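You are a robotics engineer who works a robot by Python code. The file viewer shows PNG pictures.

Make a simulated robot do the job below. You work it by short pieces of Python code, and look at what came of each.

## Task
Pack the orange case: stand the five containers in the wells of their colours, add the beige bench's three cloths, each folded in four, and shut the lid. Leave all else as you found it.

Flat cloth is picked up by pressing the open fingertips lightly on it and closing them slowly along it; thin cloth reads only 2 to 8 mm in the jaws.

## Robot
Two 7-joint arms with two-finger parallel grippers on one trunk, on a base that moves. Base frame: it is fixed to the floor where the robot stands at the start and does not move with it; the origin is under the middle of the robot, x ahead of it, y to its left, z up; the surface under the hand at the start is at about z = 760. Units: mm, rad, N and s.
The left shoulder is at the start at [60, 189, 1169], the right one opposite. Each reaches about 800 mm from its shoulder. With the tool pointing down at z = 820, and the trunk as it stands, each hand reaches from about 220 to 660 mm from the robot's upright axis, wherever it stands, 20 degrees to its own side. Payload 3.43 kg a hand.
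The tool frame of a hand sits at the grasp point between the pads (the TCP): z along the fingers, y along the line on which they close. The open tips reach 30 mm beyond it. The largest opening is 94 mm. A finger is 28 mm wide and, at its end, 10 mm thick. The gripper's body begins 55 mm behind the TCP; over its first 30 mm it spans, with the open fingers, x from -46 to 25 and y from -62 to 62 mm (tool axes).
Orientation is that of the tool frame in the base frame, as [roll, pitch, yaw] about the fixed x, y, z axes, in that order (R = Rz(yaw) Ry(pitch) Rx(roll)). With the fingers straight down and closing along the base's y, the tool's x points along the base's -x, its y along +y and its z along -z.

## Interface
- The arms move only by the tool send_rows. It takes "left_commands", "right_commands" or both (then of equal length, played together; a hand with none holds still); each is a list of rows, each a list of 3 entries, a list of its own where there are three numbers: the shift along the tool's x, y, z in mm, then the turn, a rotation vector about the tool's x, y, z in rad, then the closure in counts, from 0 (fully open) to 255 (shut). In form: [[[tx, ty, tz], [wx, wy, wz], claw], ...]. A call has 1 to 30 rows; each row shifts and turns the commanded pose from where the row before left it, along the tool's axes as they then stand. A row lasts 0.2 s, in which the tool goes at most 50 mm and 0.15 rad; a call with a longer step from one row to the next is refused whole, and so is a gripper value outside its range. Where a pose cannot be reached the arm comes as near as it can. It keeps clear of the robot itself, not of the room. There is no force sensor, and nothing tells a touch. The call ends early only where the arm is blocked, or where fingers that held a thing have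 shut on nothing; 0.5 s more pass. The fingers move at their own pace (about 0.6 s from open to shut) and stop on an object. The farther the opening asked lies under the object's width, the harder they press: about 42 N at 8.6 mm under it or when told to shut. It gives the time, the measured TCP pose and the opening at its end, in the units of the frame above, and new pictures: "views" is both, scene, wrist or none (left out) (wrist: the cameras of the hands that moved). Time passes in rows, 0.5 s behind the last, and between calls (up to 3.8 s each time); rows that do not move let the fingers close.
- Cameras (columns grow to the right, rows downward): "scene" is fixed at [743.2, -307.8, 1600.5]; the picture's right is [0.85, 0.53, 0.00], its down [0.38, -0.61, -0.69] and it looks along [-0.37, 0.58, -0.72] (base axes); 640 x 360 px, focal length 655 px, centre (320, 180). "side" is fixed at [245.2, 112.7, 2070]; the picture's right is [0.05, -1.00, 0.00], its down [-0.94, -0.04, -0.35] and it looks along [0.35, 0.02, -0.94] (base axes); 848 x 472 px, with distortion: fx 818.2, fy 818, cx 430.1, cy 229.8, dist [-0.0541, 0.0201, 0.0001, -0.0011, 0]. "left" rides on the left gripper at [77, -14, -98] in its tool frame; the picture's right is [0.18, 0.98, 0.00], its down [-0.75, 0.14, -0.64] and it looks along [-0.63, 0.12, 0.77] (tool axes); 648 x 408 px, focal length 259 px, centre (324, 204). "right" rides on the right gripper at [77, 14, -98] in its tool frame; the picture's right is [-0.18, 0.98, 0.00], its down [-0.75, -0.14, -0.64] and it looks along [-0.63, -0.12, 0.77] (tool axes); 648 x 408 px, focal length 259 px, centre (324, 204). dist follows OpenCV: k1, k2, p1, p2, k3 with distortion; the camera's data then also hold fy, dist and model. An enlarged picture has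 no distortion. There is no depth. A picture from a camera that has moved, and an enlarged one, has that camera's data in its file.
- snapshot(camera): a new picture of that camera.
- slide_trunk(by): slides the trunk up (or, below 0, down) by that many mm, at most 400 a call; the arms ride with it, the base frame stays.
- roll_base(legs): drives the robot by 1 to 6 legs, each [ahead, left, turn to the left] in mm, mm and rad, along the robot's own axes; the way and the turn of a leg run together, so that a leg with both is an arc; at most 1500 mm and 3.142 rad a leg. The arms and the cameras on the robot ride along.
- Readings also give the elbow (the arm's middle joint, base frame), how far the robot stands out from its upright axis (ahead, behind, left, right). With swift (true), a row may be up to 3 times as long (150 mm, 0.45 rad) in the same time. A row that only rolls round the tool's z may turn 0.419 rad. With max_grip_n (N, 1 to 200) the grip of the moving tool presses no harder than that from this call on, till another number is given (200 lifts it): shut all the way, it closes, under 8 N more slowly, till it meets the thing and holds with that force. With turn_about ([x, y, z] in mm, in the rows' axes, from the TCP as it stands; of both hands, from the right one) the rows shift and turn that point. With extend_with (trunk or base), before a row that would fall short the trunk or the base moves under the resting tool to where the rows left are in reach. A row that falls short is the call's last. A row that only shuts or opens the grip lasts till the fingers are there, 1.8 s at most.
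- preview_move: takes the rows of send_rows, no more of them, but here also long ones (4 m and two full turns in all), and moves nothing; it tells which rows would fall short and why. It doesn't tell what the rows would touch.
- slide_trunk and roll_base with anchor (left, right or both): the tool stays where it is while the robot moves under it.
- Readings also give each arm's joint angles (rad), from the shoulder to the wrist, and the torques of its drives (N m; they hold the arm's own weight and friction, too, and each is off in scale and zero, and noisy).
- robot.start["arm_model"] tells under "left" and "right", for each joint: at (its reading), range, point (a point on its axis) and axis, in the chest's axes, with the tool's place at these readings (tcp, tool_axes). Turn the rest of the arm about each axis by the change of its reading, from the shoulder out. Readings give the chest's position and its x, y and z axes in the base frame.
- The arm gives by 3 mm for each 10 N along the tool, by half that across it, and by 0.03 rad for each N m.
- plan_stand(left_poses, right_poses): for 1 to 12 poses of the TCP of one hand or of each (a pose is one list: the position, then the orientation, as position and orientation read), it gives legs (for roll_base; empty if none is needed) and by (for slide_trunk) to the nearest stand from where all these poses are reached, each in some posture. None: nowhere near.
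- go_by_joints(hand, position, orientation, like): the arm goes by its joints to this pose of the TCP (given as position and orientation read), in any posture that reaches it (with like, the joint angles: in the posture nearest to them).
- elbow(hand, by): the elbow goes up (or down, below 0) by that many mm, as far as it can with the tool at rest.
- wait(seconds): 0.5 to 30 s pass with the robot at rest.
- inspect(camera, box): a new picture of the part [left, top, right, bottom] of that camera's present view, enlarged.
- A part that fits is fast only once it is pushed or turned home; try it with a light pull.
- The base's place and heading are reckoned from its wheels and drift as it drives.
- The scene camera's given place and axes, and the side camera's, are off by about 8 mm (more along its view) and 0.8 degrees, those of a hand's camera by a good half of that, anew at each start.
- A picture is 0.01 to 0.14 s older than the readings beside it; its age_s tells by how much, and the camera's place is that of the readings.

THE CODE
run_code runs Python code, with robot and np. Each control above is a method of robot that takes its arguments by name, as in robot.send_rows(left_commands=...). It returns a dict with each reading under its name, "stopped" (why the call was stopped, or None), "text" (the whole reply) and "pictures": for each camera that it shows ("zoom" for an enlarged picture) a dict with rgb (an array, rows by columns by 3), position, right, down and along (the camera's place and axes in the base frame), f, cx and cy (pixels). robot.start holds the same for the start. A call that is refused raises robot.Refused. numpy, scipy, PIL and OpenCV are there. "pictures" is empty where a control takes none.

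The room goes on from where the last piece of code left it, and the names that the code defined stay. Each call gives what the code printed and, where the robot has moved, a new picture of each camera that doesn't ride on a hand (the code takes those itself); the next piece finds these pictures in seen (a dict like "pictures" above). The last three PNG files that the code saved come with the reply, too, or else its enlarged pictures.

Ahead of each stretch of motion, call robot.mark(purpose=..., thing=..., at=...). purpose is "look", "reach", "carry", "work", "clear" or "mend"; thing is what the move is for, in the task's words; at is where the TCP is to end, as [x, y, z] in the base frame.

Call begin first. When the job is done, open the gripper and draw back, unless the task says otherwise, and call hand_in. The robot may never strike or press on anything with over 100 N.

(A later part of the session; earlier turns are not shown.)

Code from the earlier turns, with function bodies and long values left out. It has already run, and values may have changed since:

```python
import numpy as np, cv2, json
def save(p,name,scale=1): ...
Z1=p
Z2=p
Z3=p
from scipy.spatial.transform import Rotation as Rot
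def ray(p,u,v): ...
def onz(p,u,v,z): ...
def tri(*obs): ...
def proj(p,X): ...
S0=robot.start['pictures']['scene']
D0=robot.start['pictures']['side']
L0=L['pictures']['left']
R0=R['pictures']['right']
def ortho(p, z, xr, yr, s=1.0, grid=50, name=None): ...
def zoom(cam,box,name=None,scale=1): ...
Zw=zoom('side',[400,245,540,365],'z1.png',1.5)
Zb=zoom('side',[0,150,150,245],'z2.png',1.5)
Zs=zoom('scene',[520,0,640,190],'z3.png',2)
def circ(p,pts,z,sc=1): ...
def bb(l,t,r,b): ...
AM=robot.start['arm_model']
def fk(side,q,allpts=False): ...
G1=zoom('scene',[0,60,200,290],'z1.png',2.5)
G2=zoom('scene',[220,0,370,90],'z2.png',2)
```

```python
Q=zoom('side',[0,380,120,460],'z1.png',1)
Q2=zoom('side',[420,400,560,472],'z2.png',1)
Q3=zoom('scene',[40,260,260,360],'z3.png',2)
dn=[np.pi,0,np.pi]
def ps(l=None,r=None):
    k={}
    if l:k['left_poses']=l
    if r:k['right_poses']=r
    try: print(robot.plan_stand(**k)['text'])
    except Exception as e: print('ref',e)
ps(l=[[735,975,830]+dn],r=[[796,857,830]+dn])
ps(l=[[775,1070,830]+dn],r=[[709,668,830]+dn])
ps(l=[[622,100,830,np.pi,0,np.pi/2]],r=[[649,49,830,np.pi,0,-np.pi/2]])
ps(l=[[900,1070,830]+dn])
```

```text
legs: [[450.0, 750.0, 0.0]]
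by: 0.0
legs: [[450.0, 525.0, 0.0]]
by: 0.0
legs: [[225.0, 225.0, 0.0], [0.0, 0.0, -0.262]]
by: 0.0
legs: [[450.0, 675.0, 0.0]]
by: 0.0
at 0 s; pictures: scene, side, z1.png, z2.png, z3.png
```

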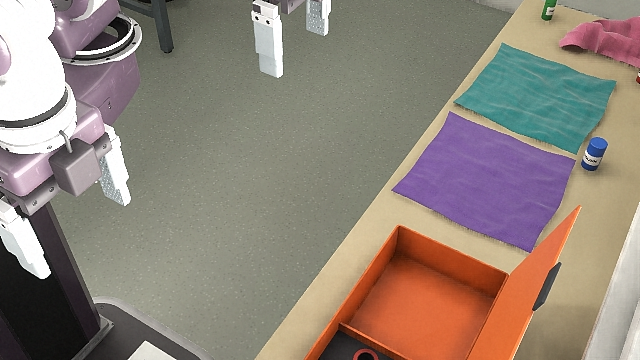

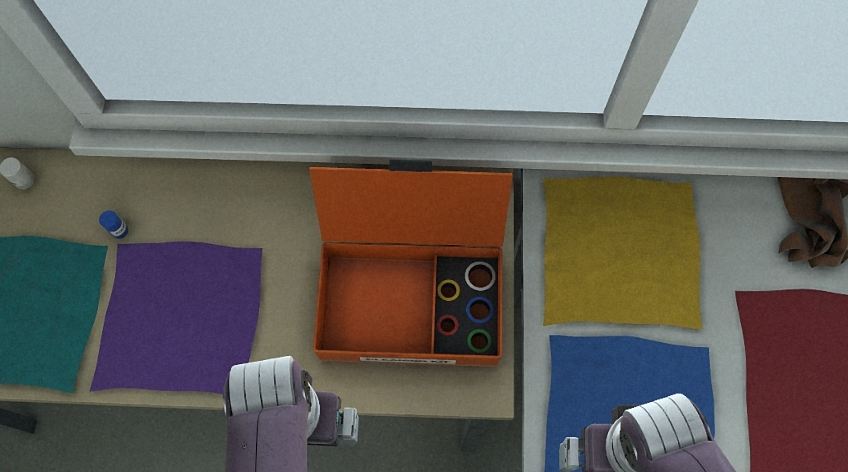

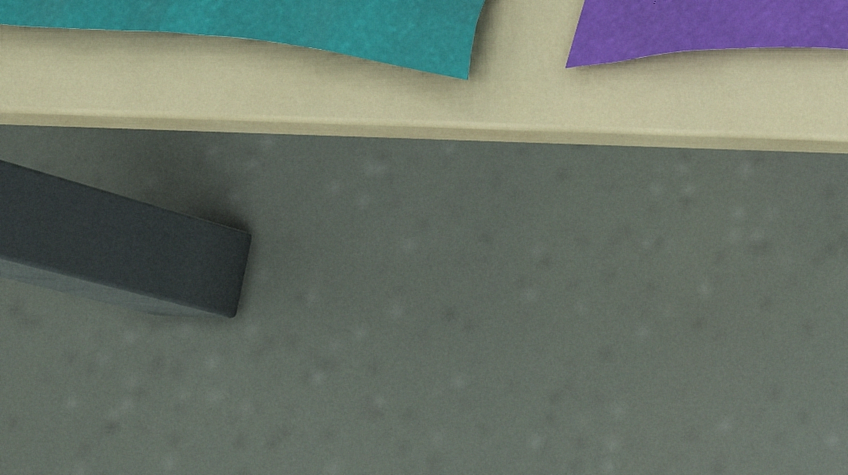

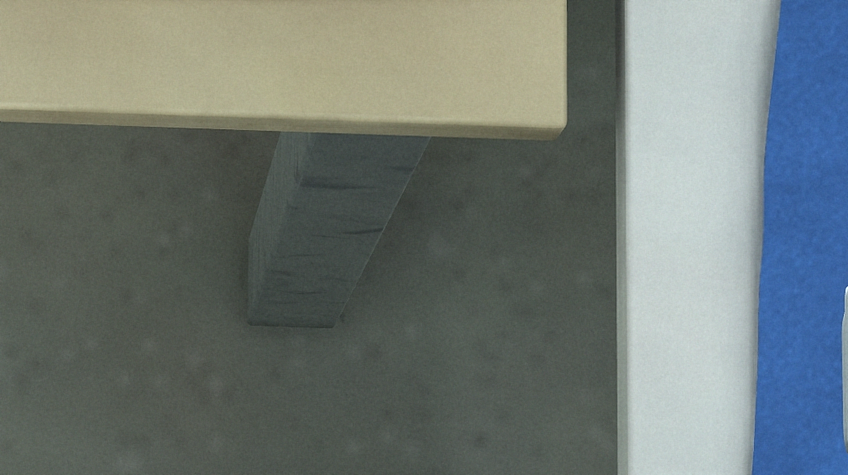

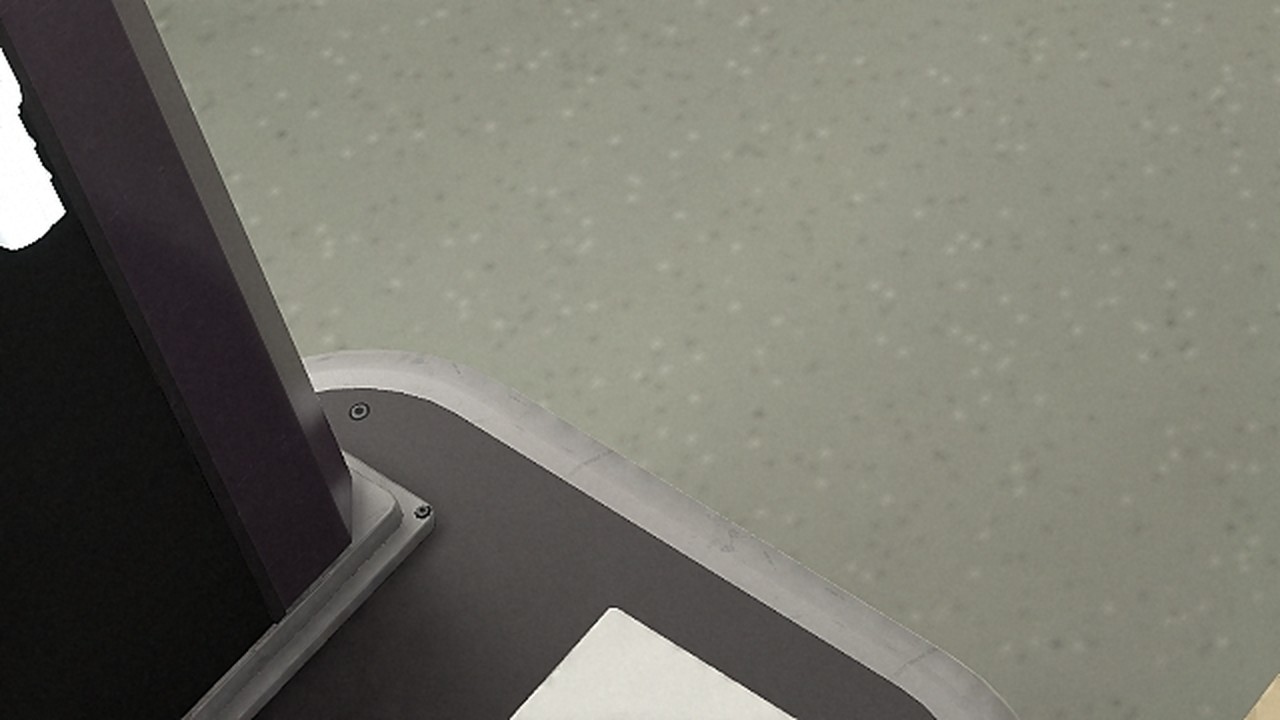

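```python
print('leg L',onz(Q,235,317,0),onz(Q,250,233,0)); print('leg R',onz(Q2,249,323,0),onz(Q2,334,327,0))
for z in (150,200,250,300):
    print(z,[onz(Q3,u/2,v/2,z)[:2] for u,v in [(305,358),(380,350),(470,372),(930,645),(985,685),(1018,718)]],'col',onz(Q3,350/2,540/2,z)[:2])
print(robot.snapshot(camera='side')['text'])
```

```text
leg L [ 429.9 1112.5    0. ] [ 465.2 1113.8    0. ]
leg R [444.   45.1   0. ] [444.   10.5   0. ]
150 [array([-268.3,  189.1]), array([-242.8,  210. ]), array([-200.2,  222.9]), array([ 60.8, 226. ]), array([ 92.3, 223.7]), array([113.5, 219. ])] col [-183.8  132.5]
200 [array([-233.4,  171.9]), array([-208.8,  192.1]), array([-167.7,  204.6]), array([ 84.4, 207.6]), array([114.7, 205.4]), array([135.2, 200.9])] col [-151.8  117.3]
250 [array([-198.5,  154.8]), array([-174.8,  174.3]), array([-135.2,  186.3]), array([107.9, 189.2]), array([137.2, 187. ]), array([156.9, 182.7])] col [-119.9  102.2]
300 [array([-163.7,  137.7]), array([-140.8,  156.5]), array([-102.7,  168. ]), array([131.4, 170.8]), array([159.6, 168.7]), array([178.6, 164.6])] col [-87.9  87. ]
taken
at 0 s; pictures: none, as the robot has not moved
```

```python
robot.mark(purpose='reach',thing='the white and red containers',at=[796,857,840])
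r=robot.roll_base(legs=[[250,850,0]]); print(r['text']); ST=r
for c,p in r['pictures'].items(): print(c,{k:v for k,v in p.items() if k!='rgb'})
def snap(c): return robot.snapshot(camera=c)['pictures'][c]
L1=snap('left');R1=snap('right');save(L1,'l.png',2);save(R1,'r.png',2)
```

```text
time_s: 4.8
left_position: [618.0, 1118.5, 1145.8]
left_orientation: [-3.138, 0.0, 3.133]
left_grip_width: 93.9
left_joint angles: [0.227, 0.002, 0.197, 1.976, 0.005, 0.967, -0.229]
left_joint torques: [0.55, -5.52, -6.48, -3.45, -0.1, 0.01, -0.01]
left_elbow: [381.2, 1068.2, 1477.0]
right_position: [592.1, 771.4, 1133.1]
right_orientation: [3.136, 0.004, 3.133]
right_grip_width: 93.9
right_joint angles: [-0.339, -0.024, 0.206, 2.053, 0.005, 0.902, 0.337]
right_joint torques: [-0.02, -8.77, -7.7, -4.0, 0.07, -0.05, -0.05]
right_elbow: [369.0, 695.1, 1478.2]
trunk travel left (down, up): [-741.0, 249.0]
robot x, y, heading: [251.0, 865.3, -0.009]
stands out: [400.0, 250.0, 320.0, 270.0]
chest position: [255.7, 864.3, 1169.2]
chest axes: [[1.0, -0.0088, -0.0004], [0.0088, 1.0, 0.0005], [0.0004, -0.0006, 1.0]]
scene {'position': array([ 743.2, -307.8, 1600.5]), 'right': array([0.8, 0.5, 0. ]), 'down': array([ 0.4, -0.6, -0.7]), 'along': array([-0.4,  0.6, -0.7]), 'f': 655.0, 'cx': 320.0, 'cy': 180.0, 'age_s': 0.039}
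at 5 s; pictures: scene, side, l.png, r.png
```

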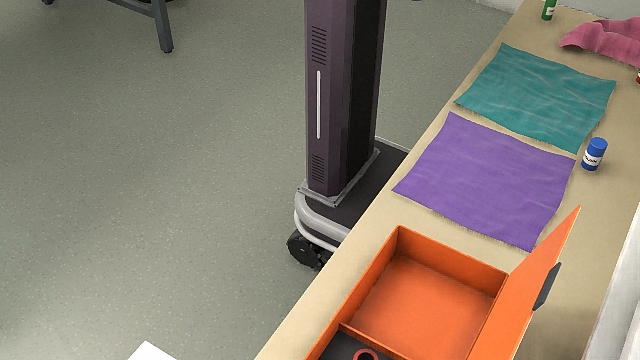

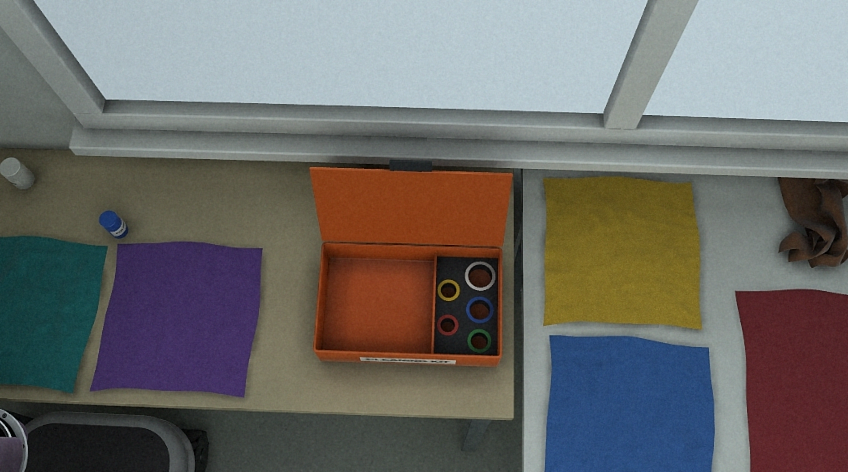

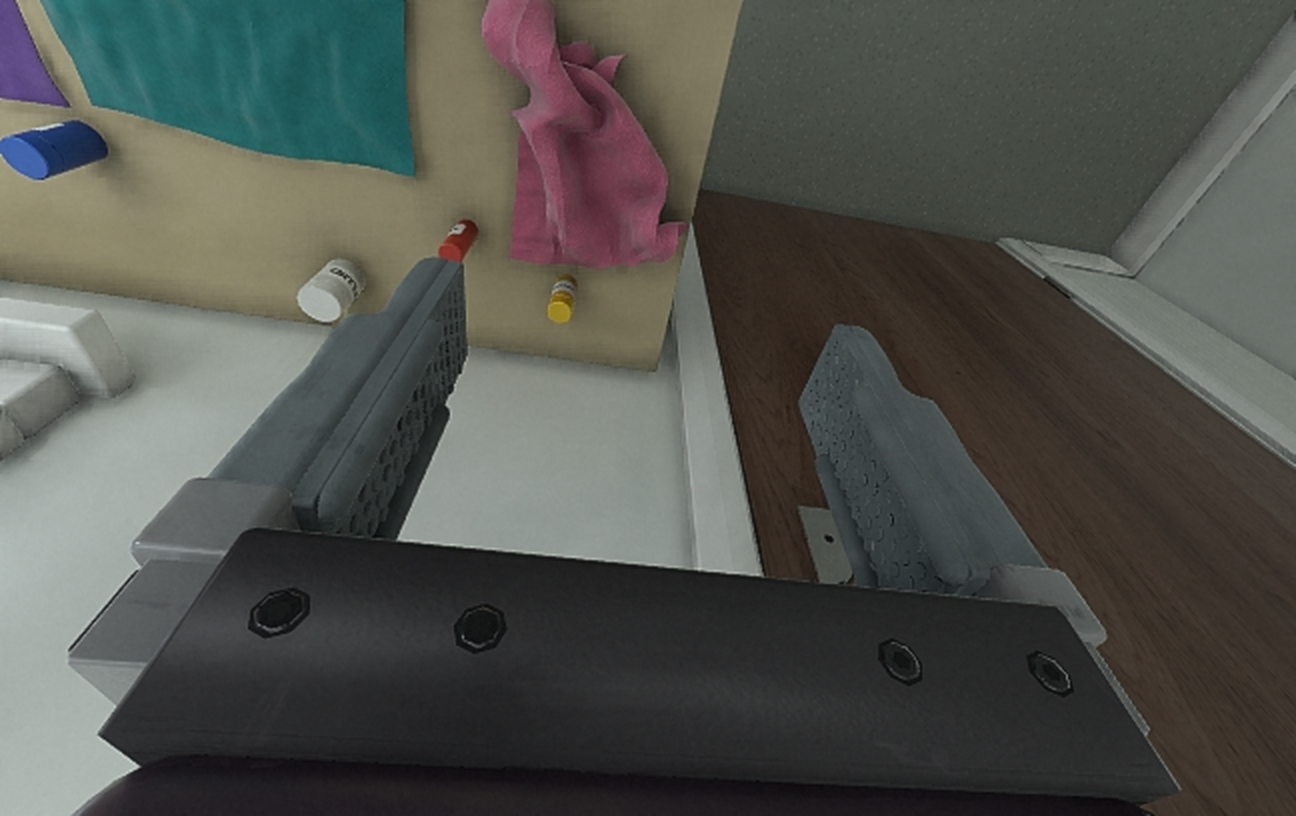

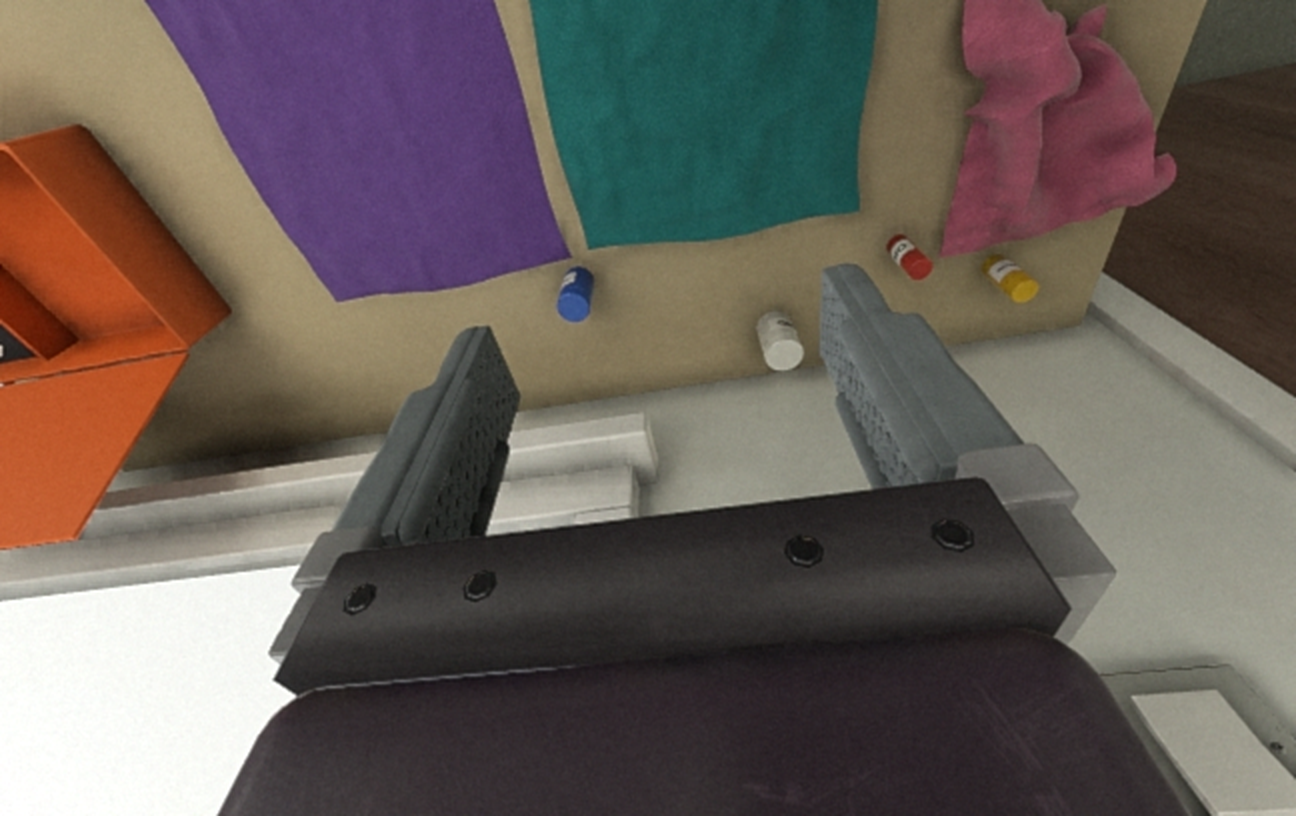

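```python
def tool(side,st=None):
    st=st or ST
    return np.array(st[side+'_position'],float),Rot.from_euler('xyz',st[side+'_orientation']).as_matrix()
for side,p in (('left',L1),('right',R1)):
    t,Rm=tool(side)
    print(side,'cam in tool',Rm.T@(p['position']-t),np.round(Rm.T@p['right'],4).tolist(),np.round(Rm.T@p['down'],4).tolist(),np.round(Rm.T@p['along'],4).tolist())
    pts=np.array([[14,-47,30],[-14,-47,30],[14,47,30],[-14,47,30],[0,0,30]])
    print(proj(p,t+pts@Rm.T)*2)
FL=zoom('left',[200,115,450,215],'z1.png',2.2); FR=zoom('right',[200,115,450,215],'z2.png',2.2)
for side,p,n in (('left',FL,'z1.png'),('right',FR,'z2.png')):
    t,Rm=tool(side); print(proj(p,t+pts@Rm.T)*2.2)
```

```text
left cam in tool [ 77.2 -14.2 -98.2] [0.1852, 0.9826, -0.0019] [-0.7534, 0.1407, -0.6424] [-0.631, 0.1204, 0.7664]
[[477.4 255.8]
 [479.6 345.5]
 [819.7 314.8]
 [784.7 391.9]
 [646.  330.5]]
right cam in tool [ 76.4  13.2 -98.2] [-0.1841, 0.9828, -0.0018] [-0.7538, -0.1424, -0.6413] [-0.6306, -0.1168, 0.7673]
[[476.5 312.7]
 [511.6 390.4]
 [820.4 253.1]
 [817.9 343.4]
 [651.1 328.4]]
[[ 220.8  237.4]
 [ 226.9  493.1]
 [1196.7  405.4]
 [1096.7  625.2]
 [ 701.4  450.2]]
[[ 218.2  399.6]
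 [ 318.2  621.1]
 [1198.5  229.5]
 [1191.5  486.9]
 [ 715.8  444.2]]
at 5 s; pictures: z1.png, z2.png
```

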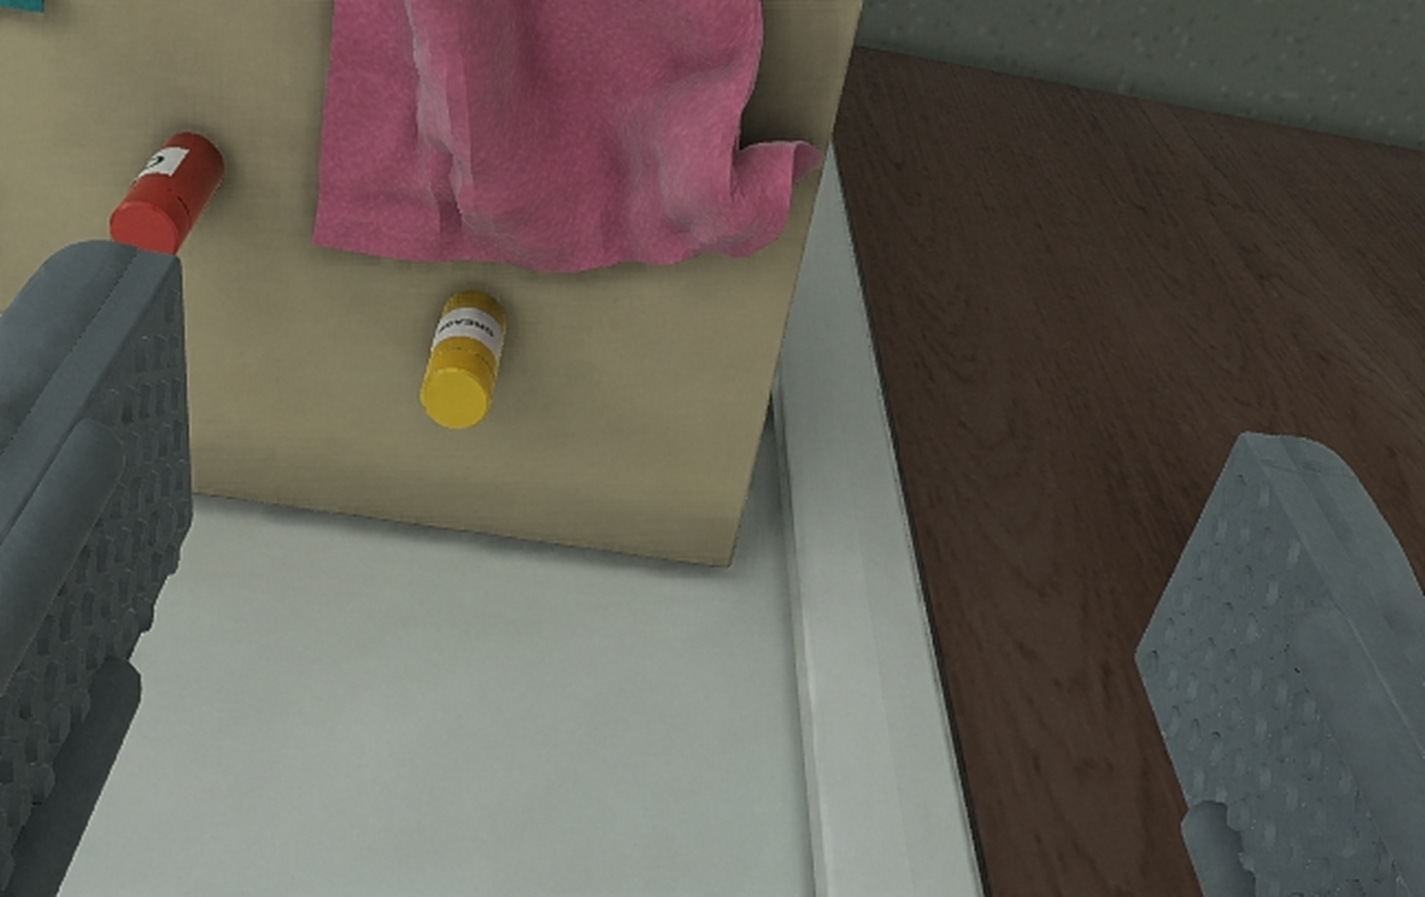

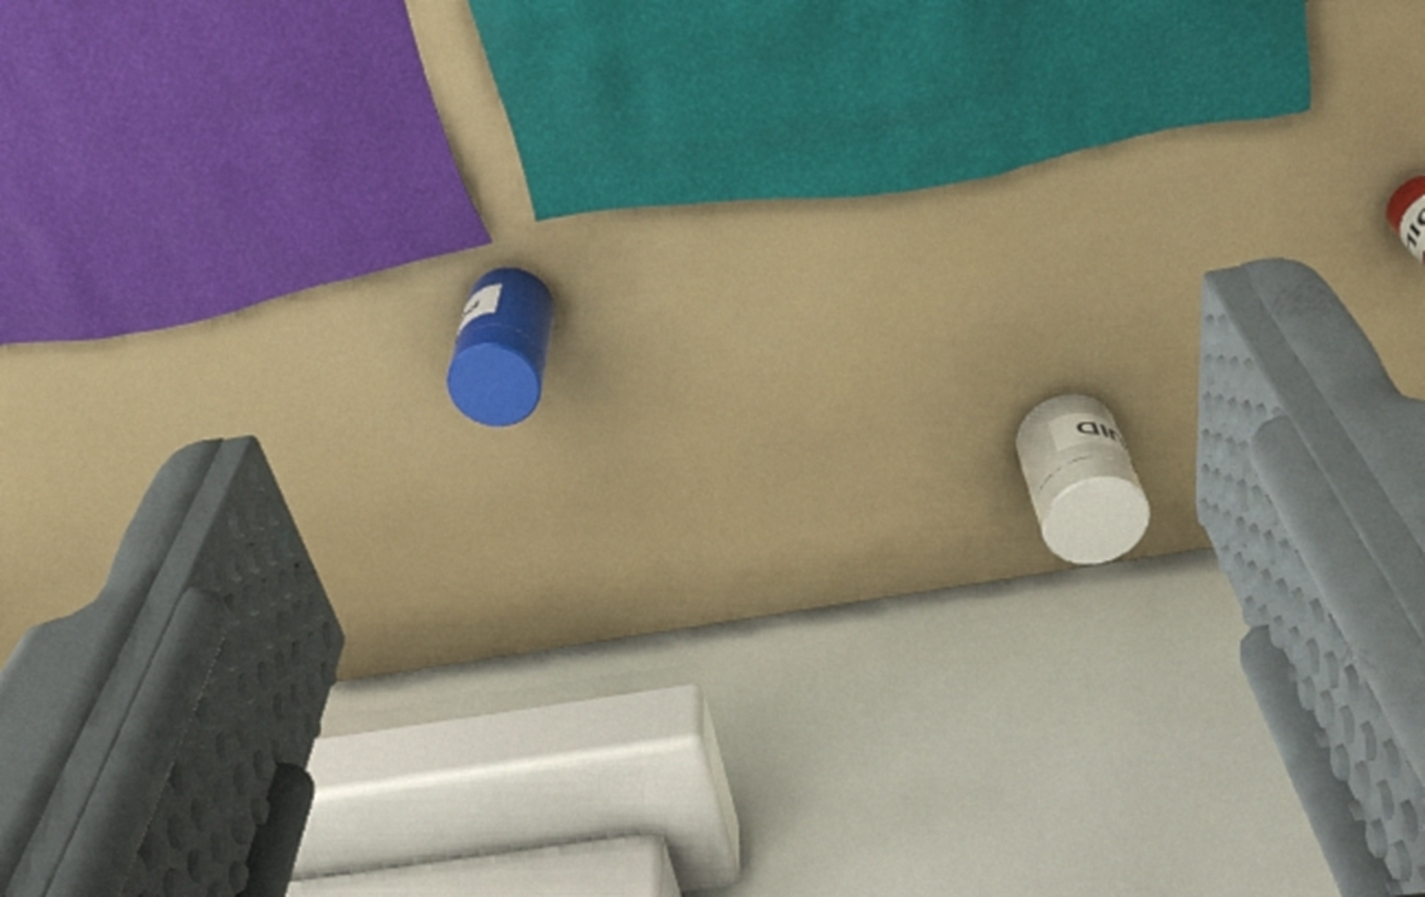

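```python
A1=zoom('left',[0,0,360,200],'z1.png',2.2); A2=zoom('right',[0,0,320,200],'z2.png',2.2); A3=zoom('right',[330,0,648,200],'z3.png',2.2)
```

```text
at 5 s; pictures: z1.png, z2.png, z3.png
```

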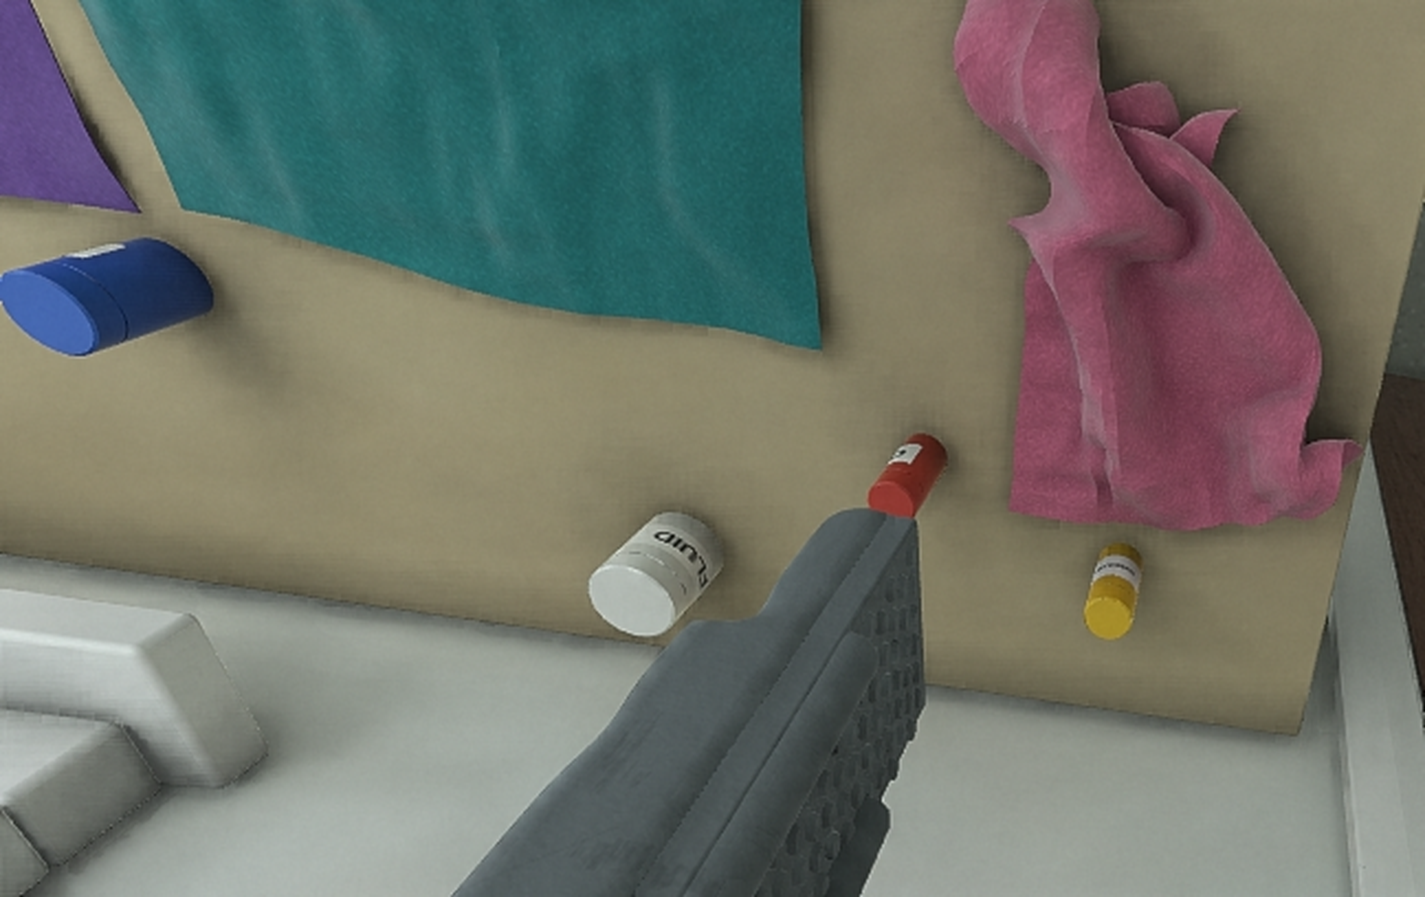

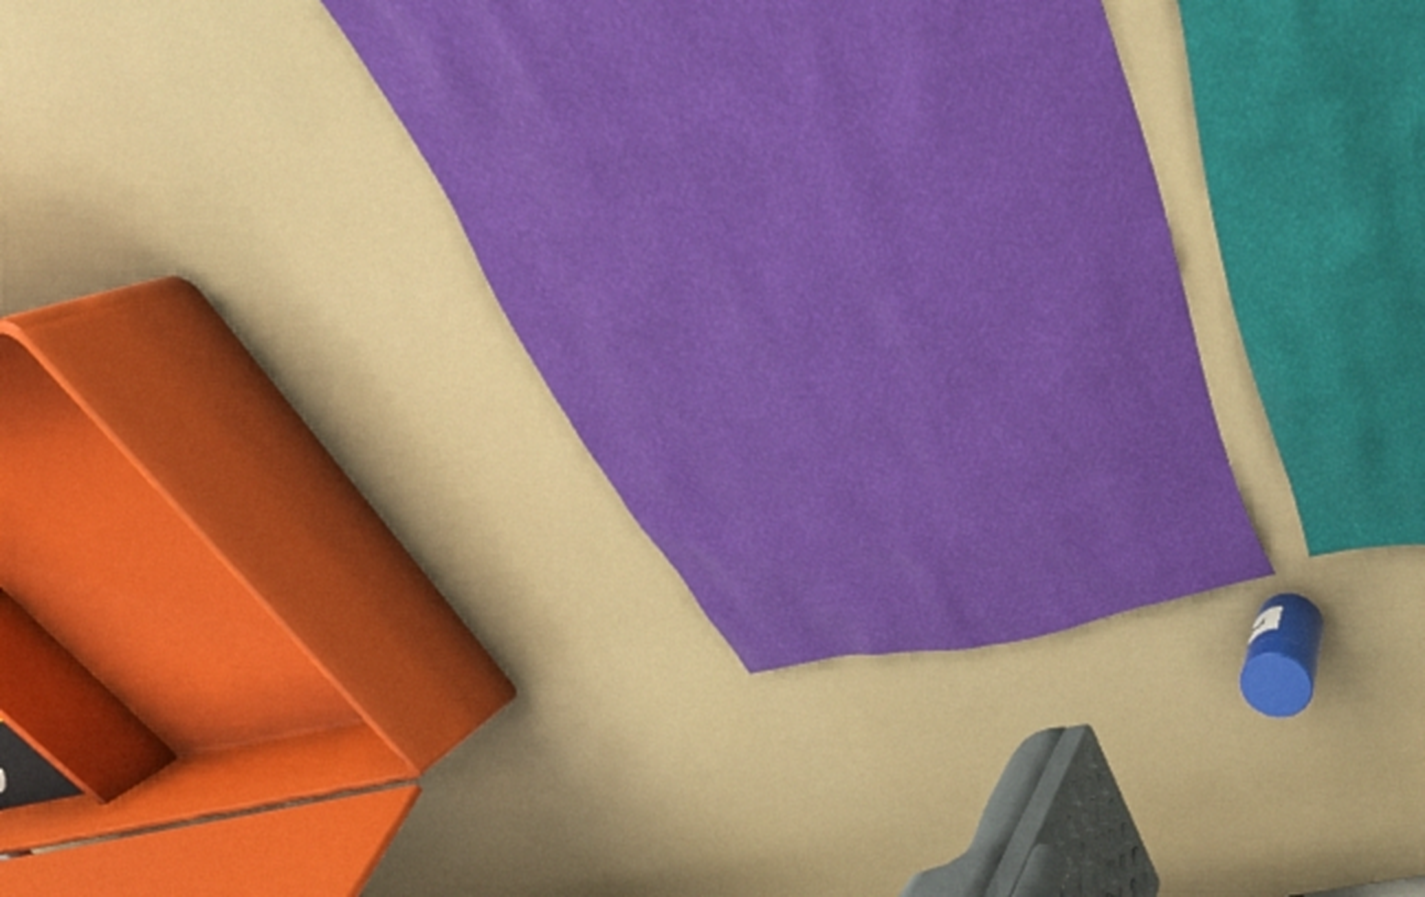

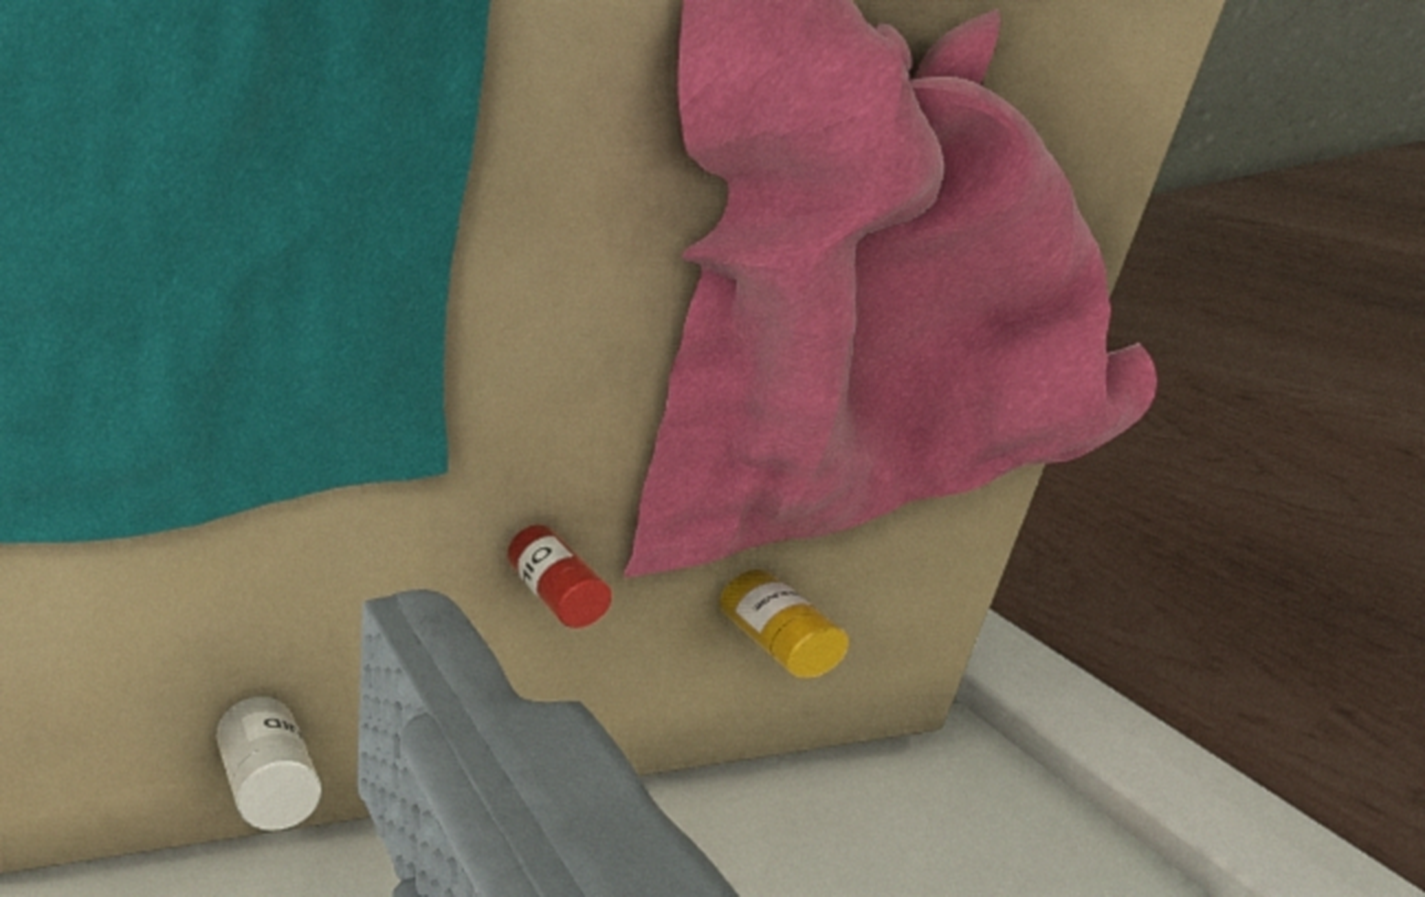

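```python
A4=zoom('side',[0,140,340,410],'z1.png',1.7); A5=zoom('scene',[370,0,640,270],'z2.png',2.4); A6=zoom('side',[300,150,530,425],'z3.png',1.7)
```

```text
at 5 s; pictures: z1.png, z2.png, z3.png
```

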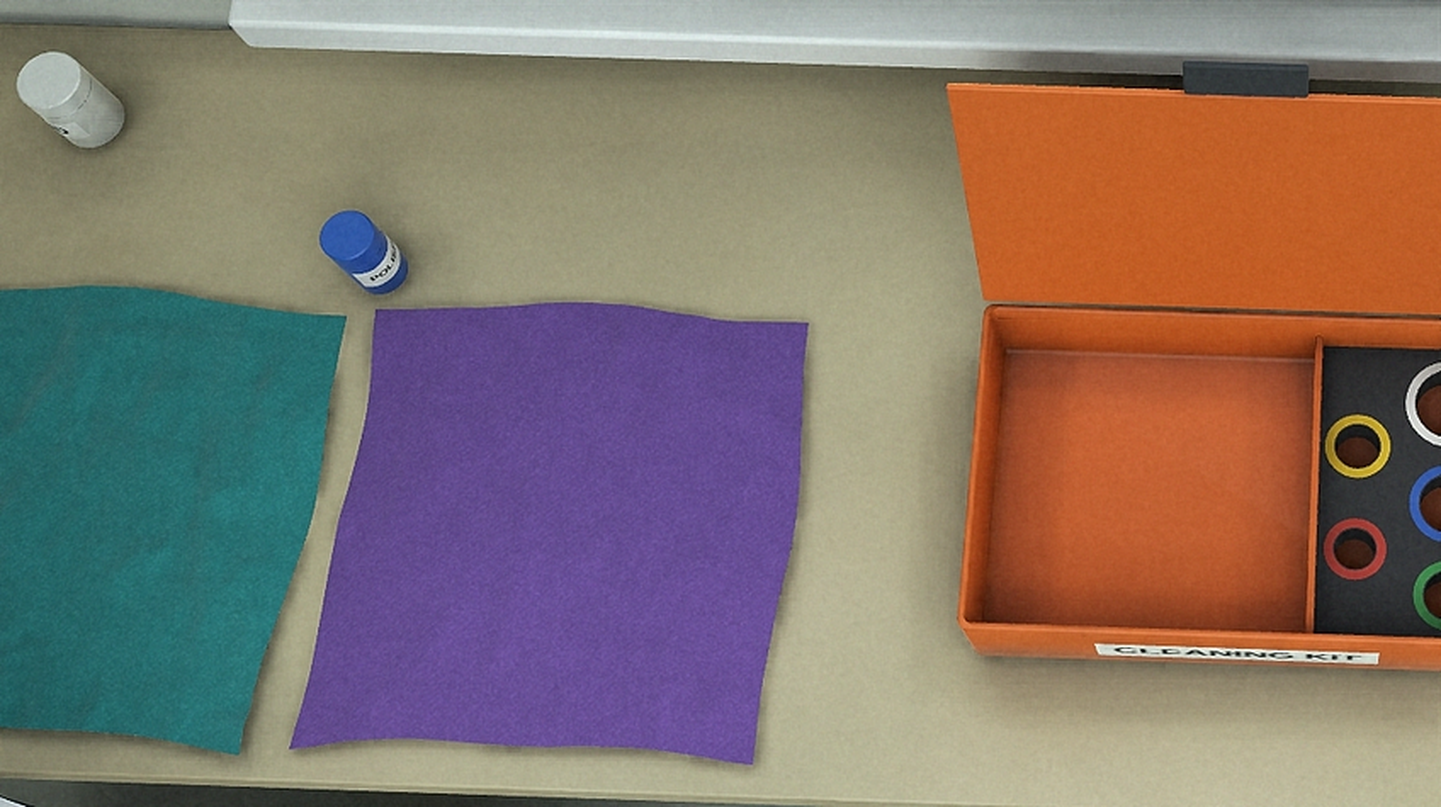

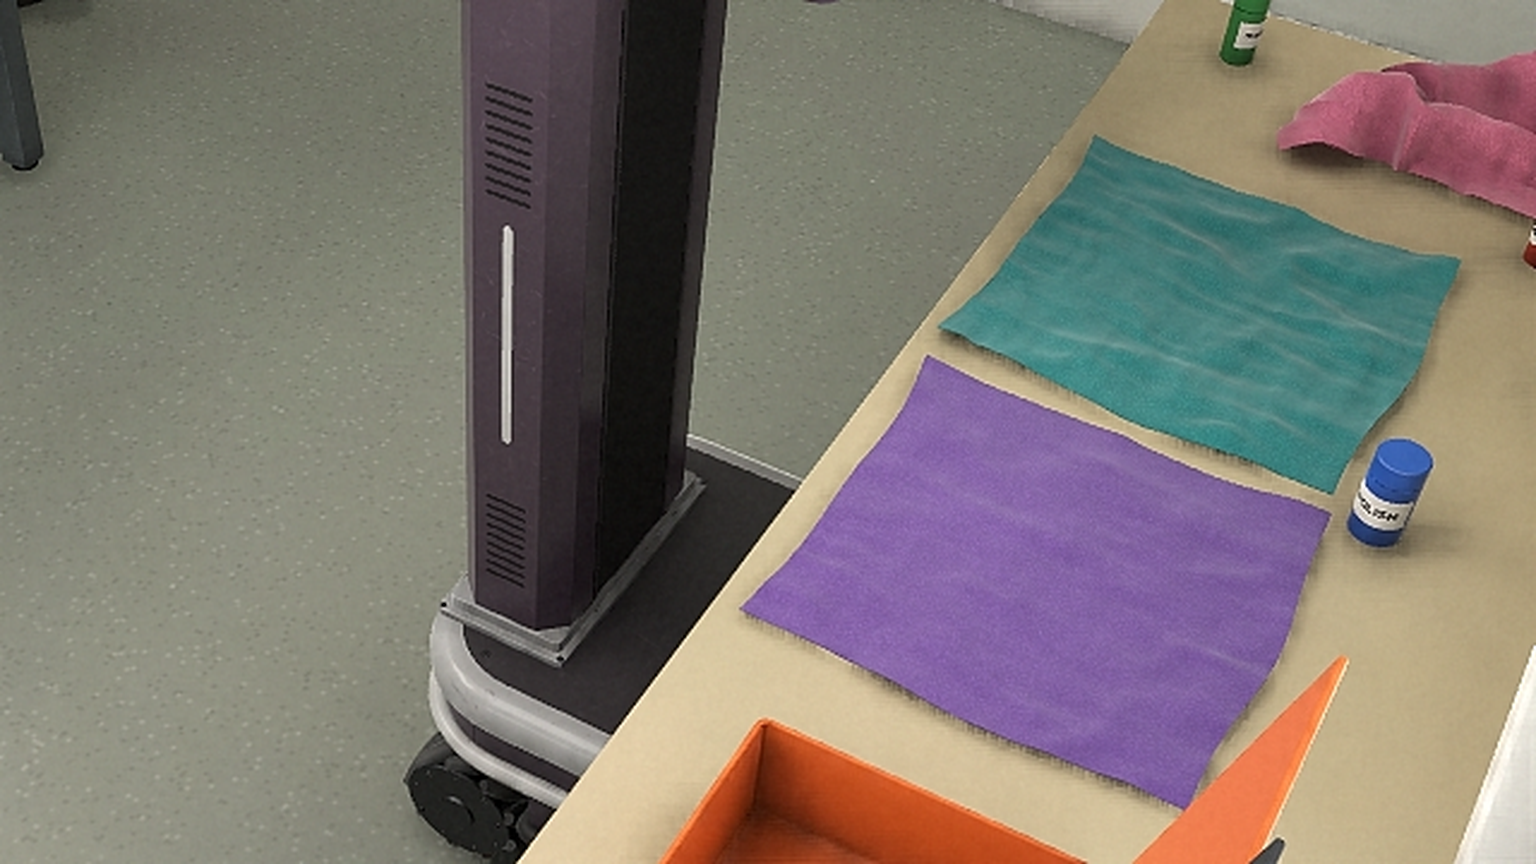

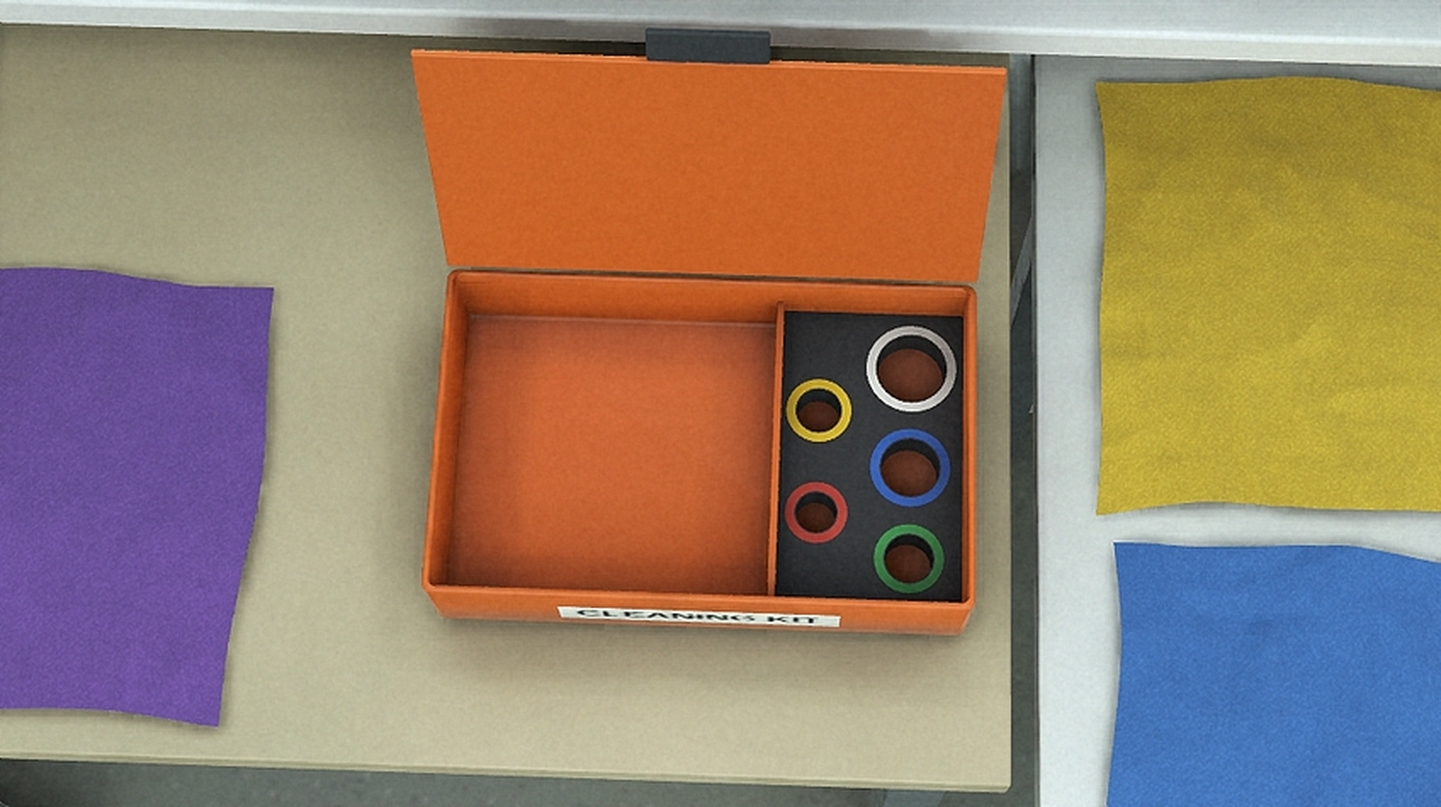

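```python
from scipy.optimize import least_squares
def tag(p,cam,stand=0,pid=None,st=None):
    p['cam']=cam;p['stand']=stand;p['pid']=pid
    if cam in('left','right'):
        st=st or ST
        p['tool']=tool(cam,st);p['base']=np.array(st['robot x, y, heading'],float)
    return p
for p in (S0,A5,Zs,G1,G2): tag(p,'scene')
for p in (D0,Z1,Z2,Zw,Zb,A4,A6): tag(p,'side')
for p in (L0,Z3): tag(p,'left',0,'L0',robot.start)
tag(R0,'right',0,'R0',robot.start)
for p in (L1,FL,A1): tag(p,'left',1,'L0')
for p in (R1,FR,A2,A3): tag(p,'right',1,'R0')
OBS=[]
def ob(p,sc,sig,**pts):
    for n,(u,v) in pts.items(): OBS.append((p,n,u/sc,v/sc,sig/sc))
ob(A1,2.2,2.5,pFL=(140,212),tFR=(182,209),tFL=(822,349),blue=(48,313),white=(631,600),red=(891,500),yellow=(1108,619),k1=(1011,512),bFL=(1299,735),k3=(1238,109),k4=(1011,222))
ob(A2,2.2,2.5,pFR=(750,672),pFL=(1275,573),tFR=(1309,557),blue=(1276,685),lidHL=(421,788),divF=(104,802))
ob(A3,2.2,2.5,tFL=(447,472),white=(279,795),red=(584,604),yellow=(818,653),k1=(625,575),bFL=(944,729),k3=(999,10),k4=(684,256))
ob(A4,1.7,1.5,pFL=(375,309),pFR=(808,323),pNL=(290,748),pNR=(753,765),tFR=(346,317),tNR=(239,755),white=(48,80),blue=(347,235),lidTL=(947,85),lidHL=(985,299),divF=(1319,338),labL=(1095,643))
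ob(A6,1.7,1.5,lidTR=(1006,68),bNR=(1011,785),yNL=(1097,514),blFL=(1114,542),wGreen=(909,558),wWhite=(911,368),wRed=(816,512),wBlue=(910,467),wYellow=(819,410),lidHR=(977,281))
ob(A5,2.4,2.5,pFL=(1330,514),pFR=(1188,811),pNL=(927,355),pNR=(741,609),tFR=(1332,494),tNR=(938,327),tNL=(1095,136),tFL=(1461,258),blue=(1405,457),lidTL=(1343,657))
ob(S0,2,2,wRed=(730,716))
ob(L0,2,2,pNR=(794,242),pNL=(1031,284),pFR=(720,435),tNR=(1060,287),tNL=(1262,331),tFL=(1091,487),bNR=(305,131),yNL=(289,289),blFL=(271,271),lidHL=(630,461),labL=(587,291))
ob(Z3,1,2,red=(430,332),yellow=(475,359),k1=(422,308))
ob(R0,2,2,pFR=(1153,371),bNR=(755,208),yNL=(718,353),blFL=(709,343),lidTL=(1200,602),lidHL=(1087,425),lidHR=(804,460),labL=(1049,261))
# gripper features (tool frame; symmetric), name -> (param group, sx, sy)
GOBS=[]
def gob(p,sc,sig,lst):
    for g,sx,sy,u,v in lst: GOBS.append((p,g,sx,sy,u/sc,v/sc,sig/sc))
gob(FL,2.2,3,[('tip',1,-1,178,256),('tip',-1,-1,192,522),('tip',1,1,1243,433),('tip',-1,1,1135,657)])
gob(FR,2.2,3,[('tip',1,-1,253,436),('tip',-1,-1,344,640),('tip',1,1,1205,272),('tip',-1,1,1198,520)])
gob(L1,2,2,[('s1',1,-1,279,611),('s2',1,-1,480,628),('s2',1,1,900,661),('s1',1,1,1050,673)])
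gob(R1,2,2,[('s1',1,-1,360,598),('s2',1,-1,480,585),('s2',1,1,804,550),('s1',1,1,953,535)])
GP={'tip':([14,47.8,30],[.5,.8,.7]),'s1':([25,37,-62],[.7,10,10]),'s2':([25,22,-62],[.7,10,10])}
ZP={n:(2,2) for n in ('pFL','pFR','pNL','pNR','tFR','tNR','tNL','tFL','k1')}; ZP.update(bFL=(0,.5),bNR=(0,.5))
CAL={}
def corr(p,C,told=False):
    """picture with corrected camera, in the world frame (or in the told frame of its own arm pose)"""
    q=dict(p);A=np.array([p['right'],p['down'],p['along']],float).T;o=np.array(p['position'],float)
    c=C['cam_'+p['cam']];o=o+A@c[3:];A=A@Rot.from_rotvec(c[:3]).as_matrix()
    if p['cam'] in('left','right') and not told:
        e=C.get('pid_%s'%p['pid'])
        if e is not None:
            Re=Rot.from_rotvec(e[:3]).as_matrix();t=p['tool'][0];o=t+Re@(o-t)+e[3:];A=Re@A
        s=C.get('st_%s'%p['stand'])
        if s is not None:
            Rs=Rot.from_rotvec([0,0,s[2]]).as_matrix();b=np.r_[p['base'][:2],0];o=b+Rs@(o-b)+np.r_[s[:2],0];A=Rs@A
    q['position']=o;q['right'],q['down'],q['along']=A.T
    return q
def BA(verbose=True):
    global CAL
    pri={}
    for c in('scene','side'):pri['cam_'+c]=(np.zeros(6),np.array([.012]*3+[7,7,18]))
    for c in('left','right'):pri['cam_'+c]=(np.zeros(6),np.array([.008]*3+[4,4,10]))
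    for g,(m,s) in GP.items():pri['g_'+g]=(np.array(m,float),np.array(s,float))
    pri['zb']=(np.array([760.]),np.array([5.]))
    names={}
    for o in OBS:
        p=o[0];names.setdefault(o[1],[]).append(o)
        if p['cam'] in('left','right'):
            pri['pid_%s'%p['pid']]=(np.zeros(6),np.array([.003]*3+[2,2,2]))
            if p['stand']!=0:pri['st_%s'%p['stand']]=(np.zeros(3),np.array([25,25,.03]))
    C={k:np.array(CAL.get(k,v[0]),float) for k,v in pri.items()}
    use=[]
    for n,l in names.items():
        if len({(o[0]['cam'],o[0]['stand'],o[0]['pid']) for o in l})<2 and n not in ZP: continue
        use+=l
        if 'X_'+n in CAL: C['X_'+n]=CAL['X_'+n].copy()
        elif len(l)>1: C['X_'+n]=tri(*[(corr(o[0],C),o[2],o[3]) for o in l])[0]
        else: C['X_'+n]=onz(corr(l[0][0],C),l[0][2],l[0][3],760+ZP[n][0])
    keys=list(C);sz=np.cumsum([0]+[len(C[k]) for k in keys])
    un=lambda x:{k:x[sz[i]:sz[i+1]] for i,k in enumerate(keys)}
    def res(x):
        C=un(x);cache={};r=[]
        for p,n,u,v,s in use:
            if id(p) not in cache:cache[id(p)]=corr(p,C)
            r+=list((proj(cache[id(p)],C['X_'+n])[0]-(u,v))/s)
        for p,g,sx,sy,u,v,s in GOBS:
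            t,Rm=p['tool'];r+=list((proj(corr(p,C,True),t+Rm@(C['g_'+g]*(sx,sy,1)))[0]-(u,v))/s)
        for k,(m,s) in pri.items():r+=list((C[k]-m)/s)
        for n,(h,s) in ZP.items():
            if 'X_'+n in C:r.append((C['X_'+n][2]-C['zb'][0]-h)/s)
        return np.array(r)
    sol=least_squares(res,np.concatenate([C[k] for k in keys]),loss='soft_l1',f_scale=2,x_scale='jac',max_nfev=30)
    CAL=un(sol.x);r=sol.fun
    if verbose:
        print('rms',np.sqrt((r[:2*len(use)]**2).mean()),'grip',np.round(r[2*len(use):2*len(use)+2*len(GOBS)],1))
        for i,o in enumerate(use):
            if np.hypot(*r[2*i:2*i+2])>2.5:print('bad',o[1],o[0]['cam'],o[0]['pid'],o[0]['stand'],r[2*i:2*i+2])
        for k in keys:
            v=CAL[k].copy()
            if k[:3] in('cam','pid'):v[:3]*=1000
            if k[:3]=='st_':v[2]*=1000
            print(k,v,end='; ')
BA()
```

```text
rms 0.4454766284758137 grip [ 0.1 -0.2 -0.4  0.5  0.4 -0.4 -0.2  0.7  0.5 -0.4  0.5  0.3  0.3  1.   0.1 -2.2  0.  -0.   0.  -0.4  0.   0.  -0.1  0.  -0.4 -0.1 -0.3  0.  -0.2
  0.4 -0.2  0.1]
cam_scene [-2.7  5.3 -3.3  3.2 -0.7  3.6]; cam_side [ 4.8  3.6  4.7 -0.7 -2.3  7.5]; cam_left [-3.1  3.3  5.5 -1.1 -4.5  9.2]; cam_right [-1.5 -1.7 -2.1 -1.8 -2.3 -7.4]; g_tip [13.9 47.9 29.9]; g_s1 [ 24.8  39.4 -64. ]; g_s2 [ 24.9  21.6 -64.1]; zb [762.8]; pid_L0 [ 0.7  0.8 -0.  -1.2  0.9 -0.7]; st_1 [ -8.  -15.8  11.1]; pid_R0 [-5.1 -1.1 -0.7  0.8 -1.1  0.3]; X_pFL [696.5 661.3 763.5]; X_tFR [692.2 677.6 762.8]; X_tFL [697.8 926.4 769.5]; X_blue [720.4 661.4 818.7]; X_white [807.7 848.8 818.1]; X_red [739.  965.7 816.9]; X_yellow [ 778.6 1060.6  816.3]; X_k1 [ 758.5 1006.   765.4]; X_bFL [ 866.3 1167.4  762.8]; X_k3 [ 580.5 1087.6  768.8]; X_k4 [ 635.2 1004.   767.6]; X_pFR [698.6 413.3 764.4]; X_lidHL [692.3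 302.5 835.5]; X_divF [687.5 120.9 805.5]; X_pNL [446.8 661.9 764.9]; X_pNR [448.2 413.9 765.3]; X_tNR [442.  688.3 766. ]; X_lidTL [ 737.9  303.3 1008.8]; X_labL [513.  232.3 804. ]; X_bNR [434.9 -12.5 762.7]; X_yNL [586.2 -60.2 761. ]; X_blFL [569.1 -69.2 764.9]; X_wRed [571.5  96.9 796.7]; X_lidHR [693.9  14.3 835.9]; X_tNL [450.  934.7 765.6];
at 5 s; pictures: none, as the robot has not moved
```

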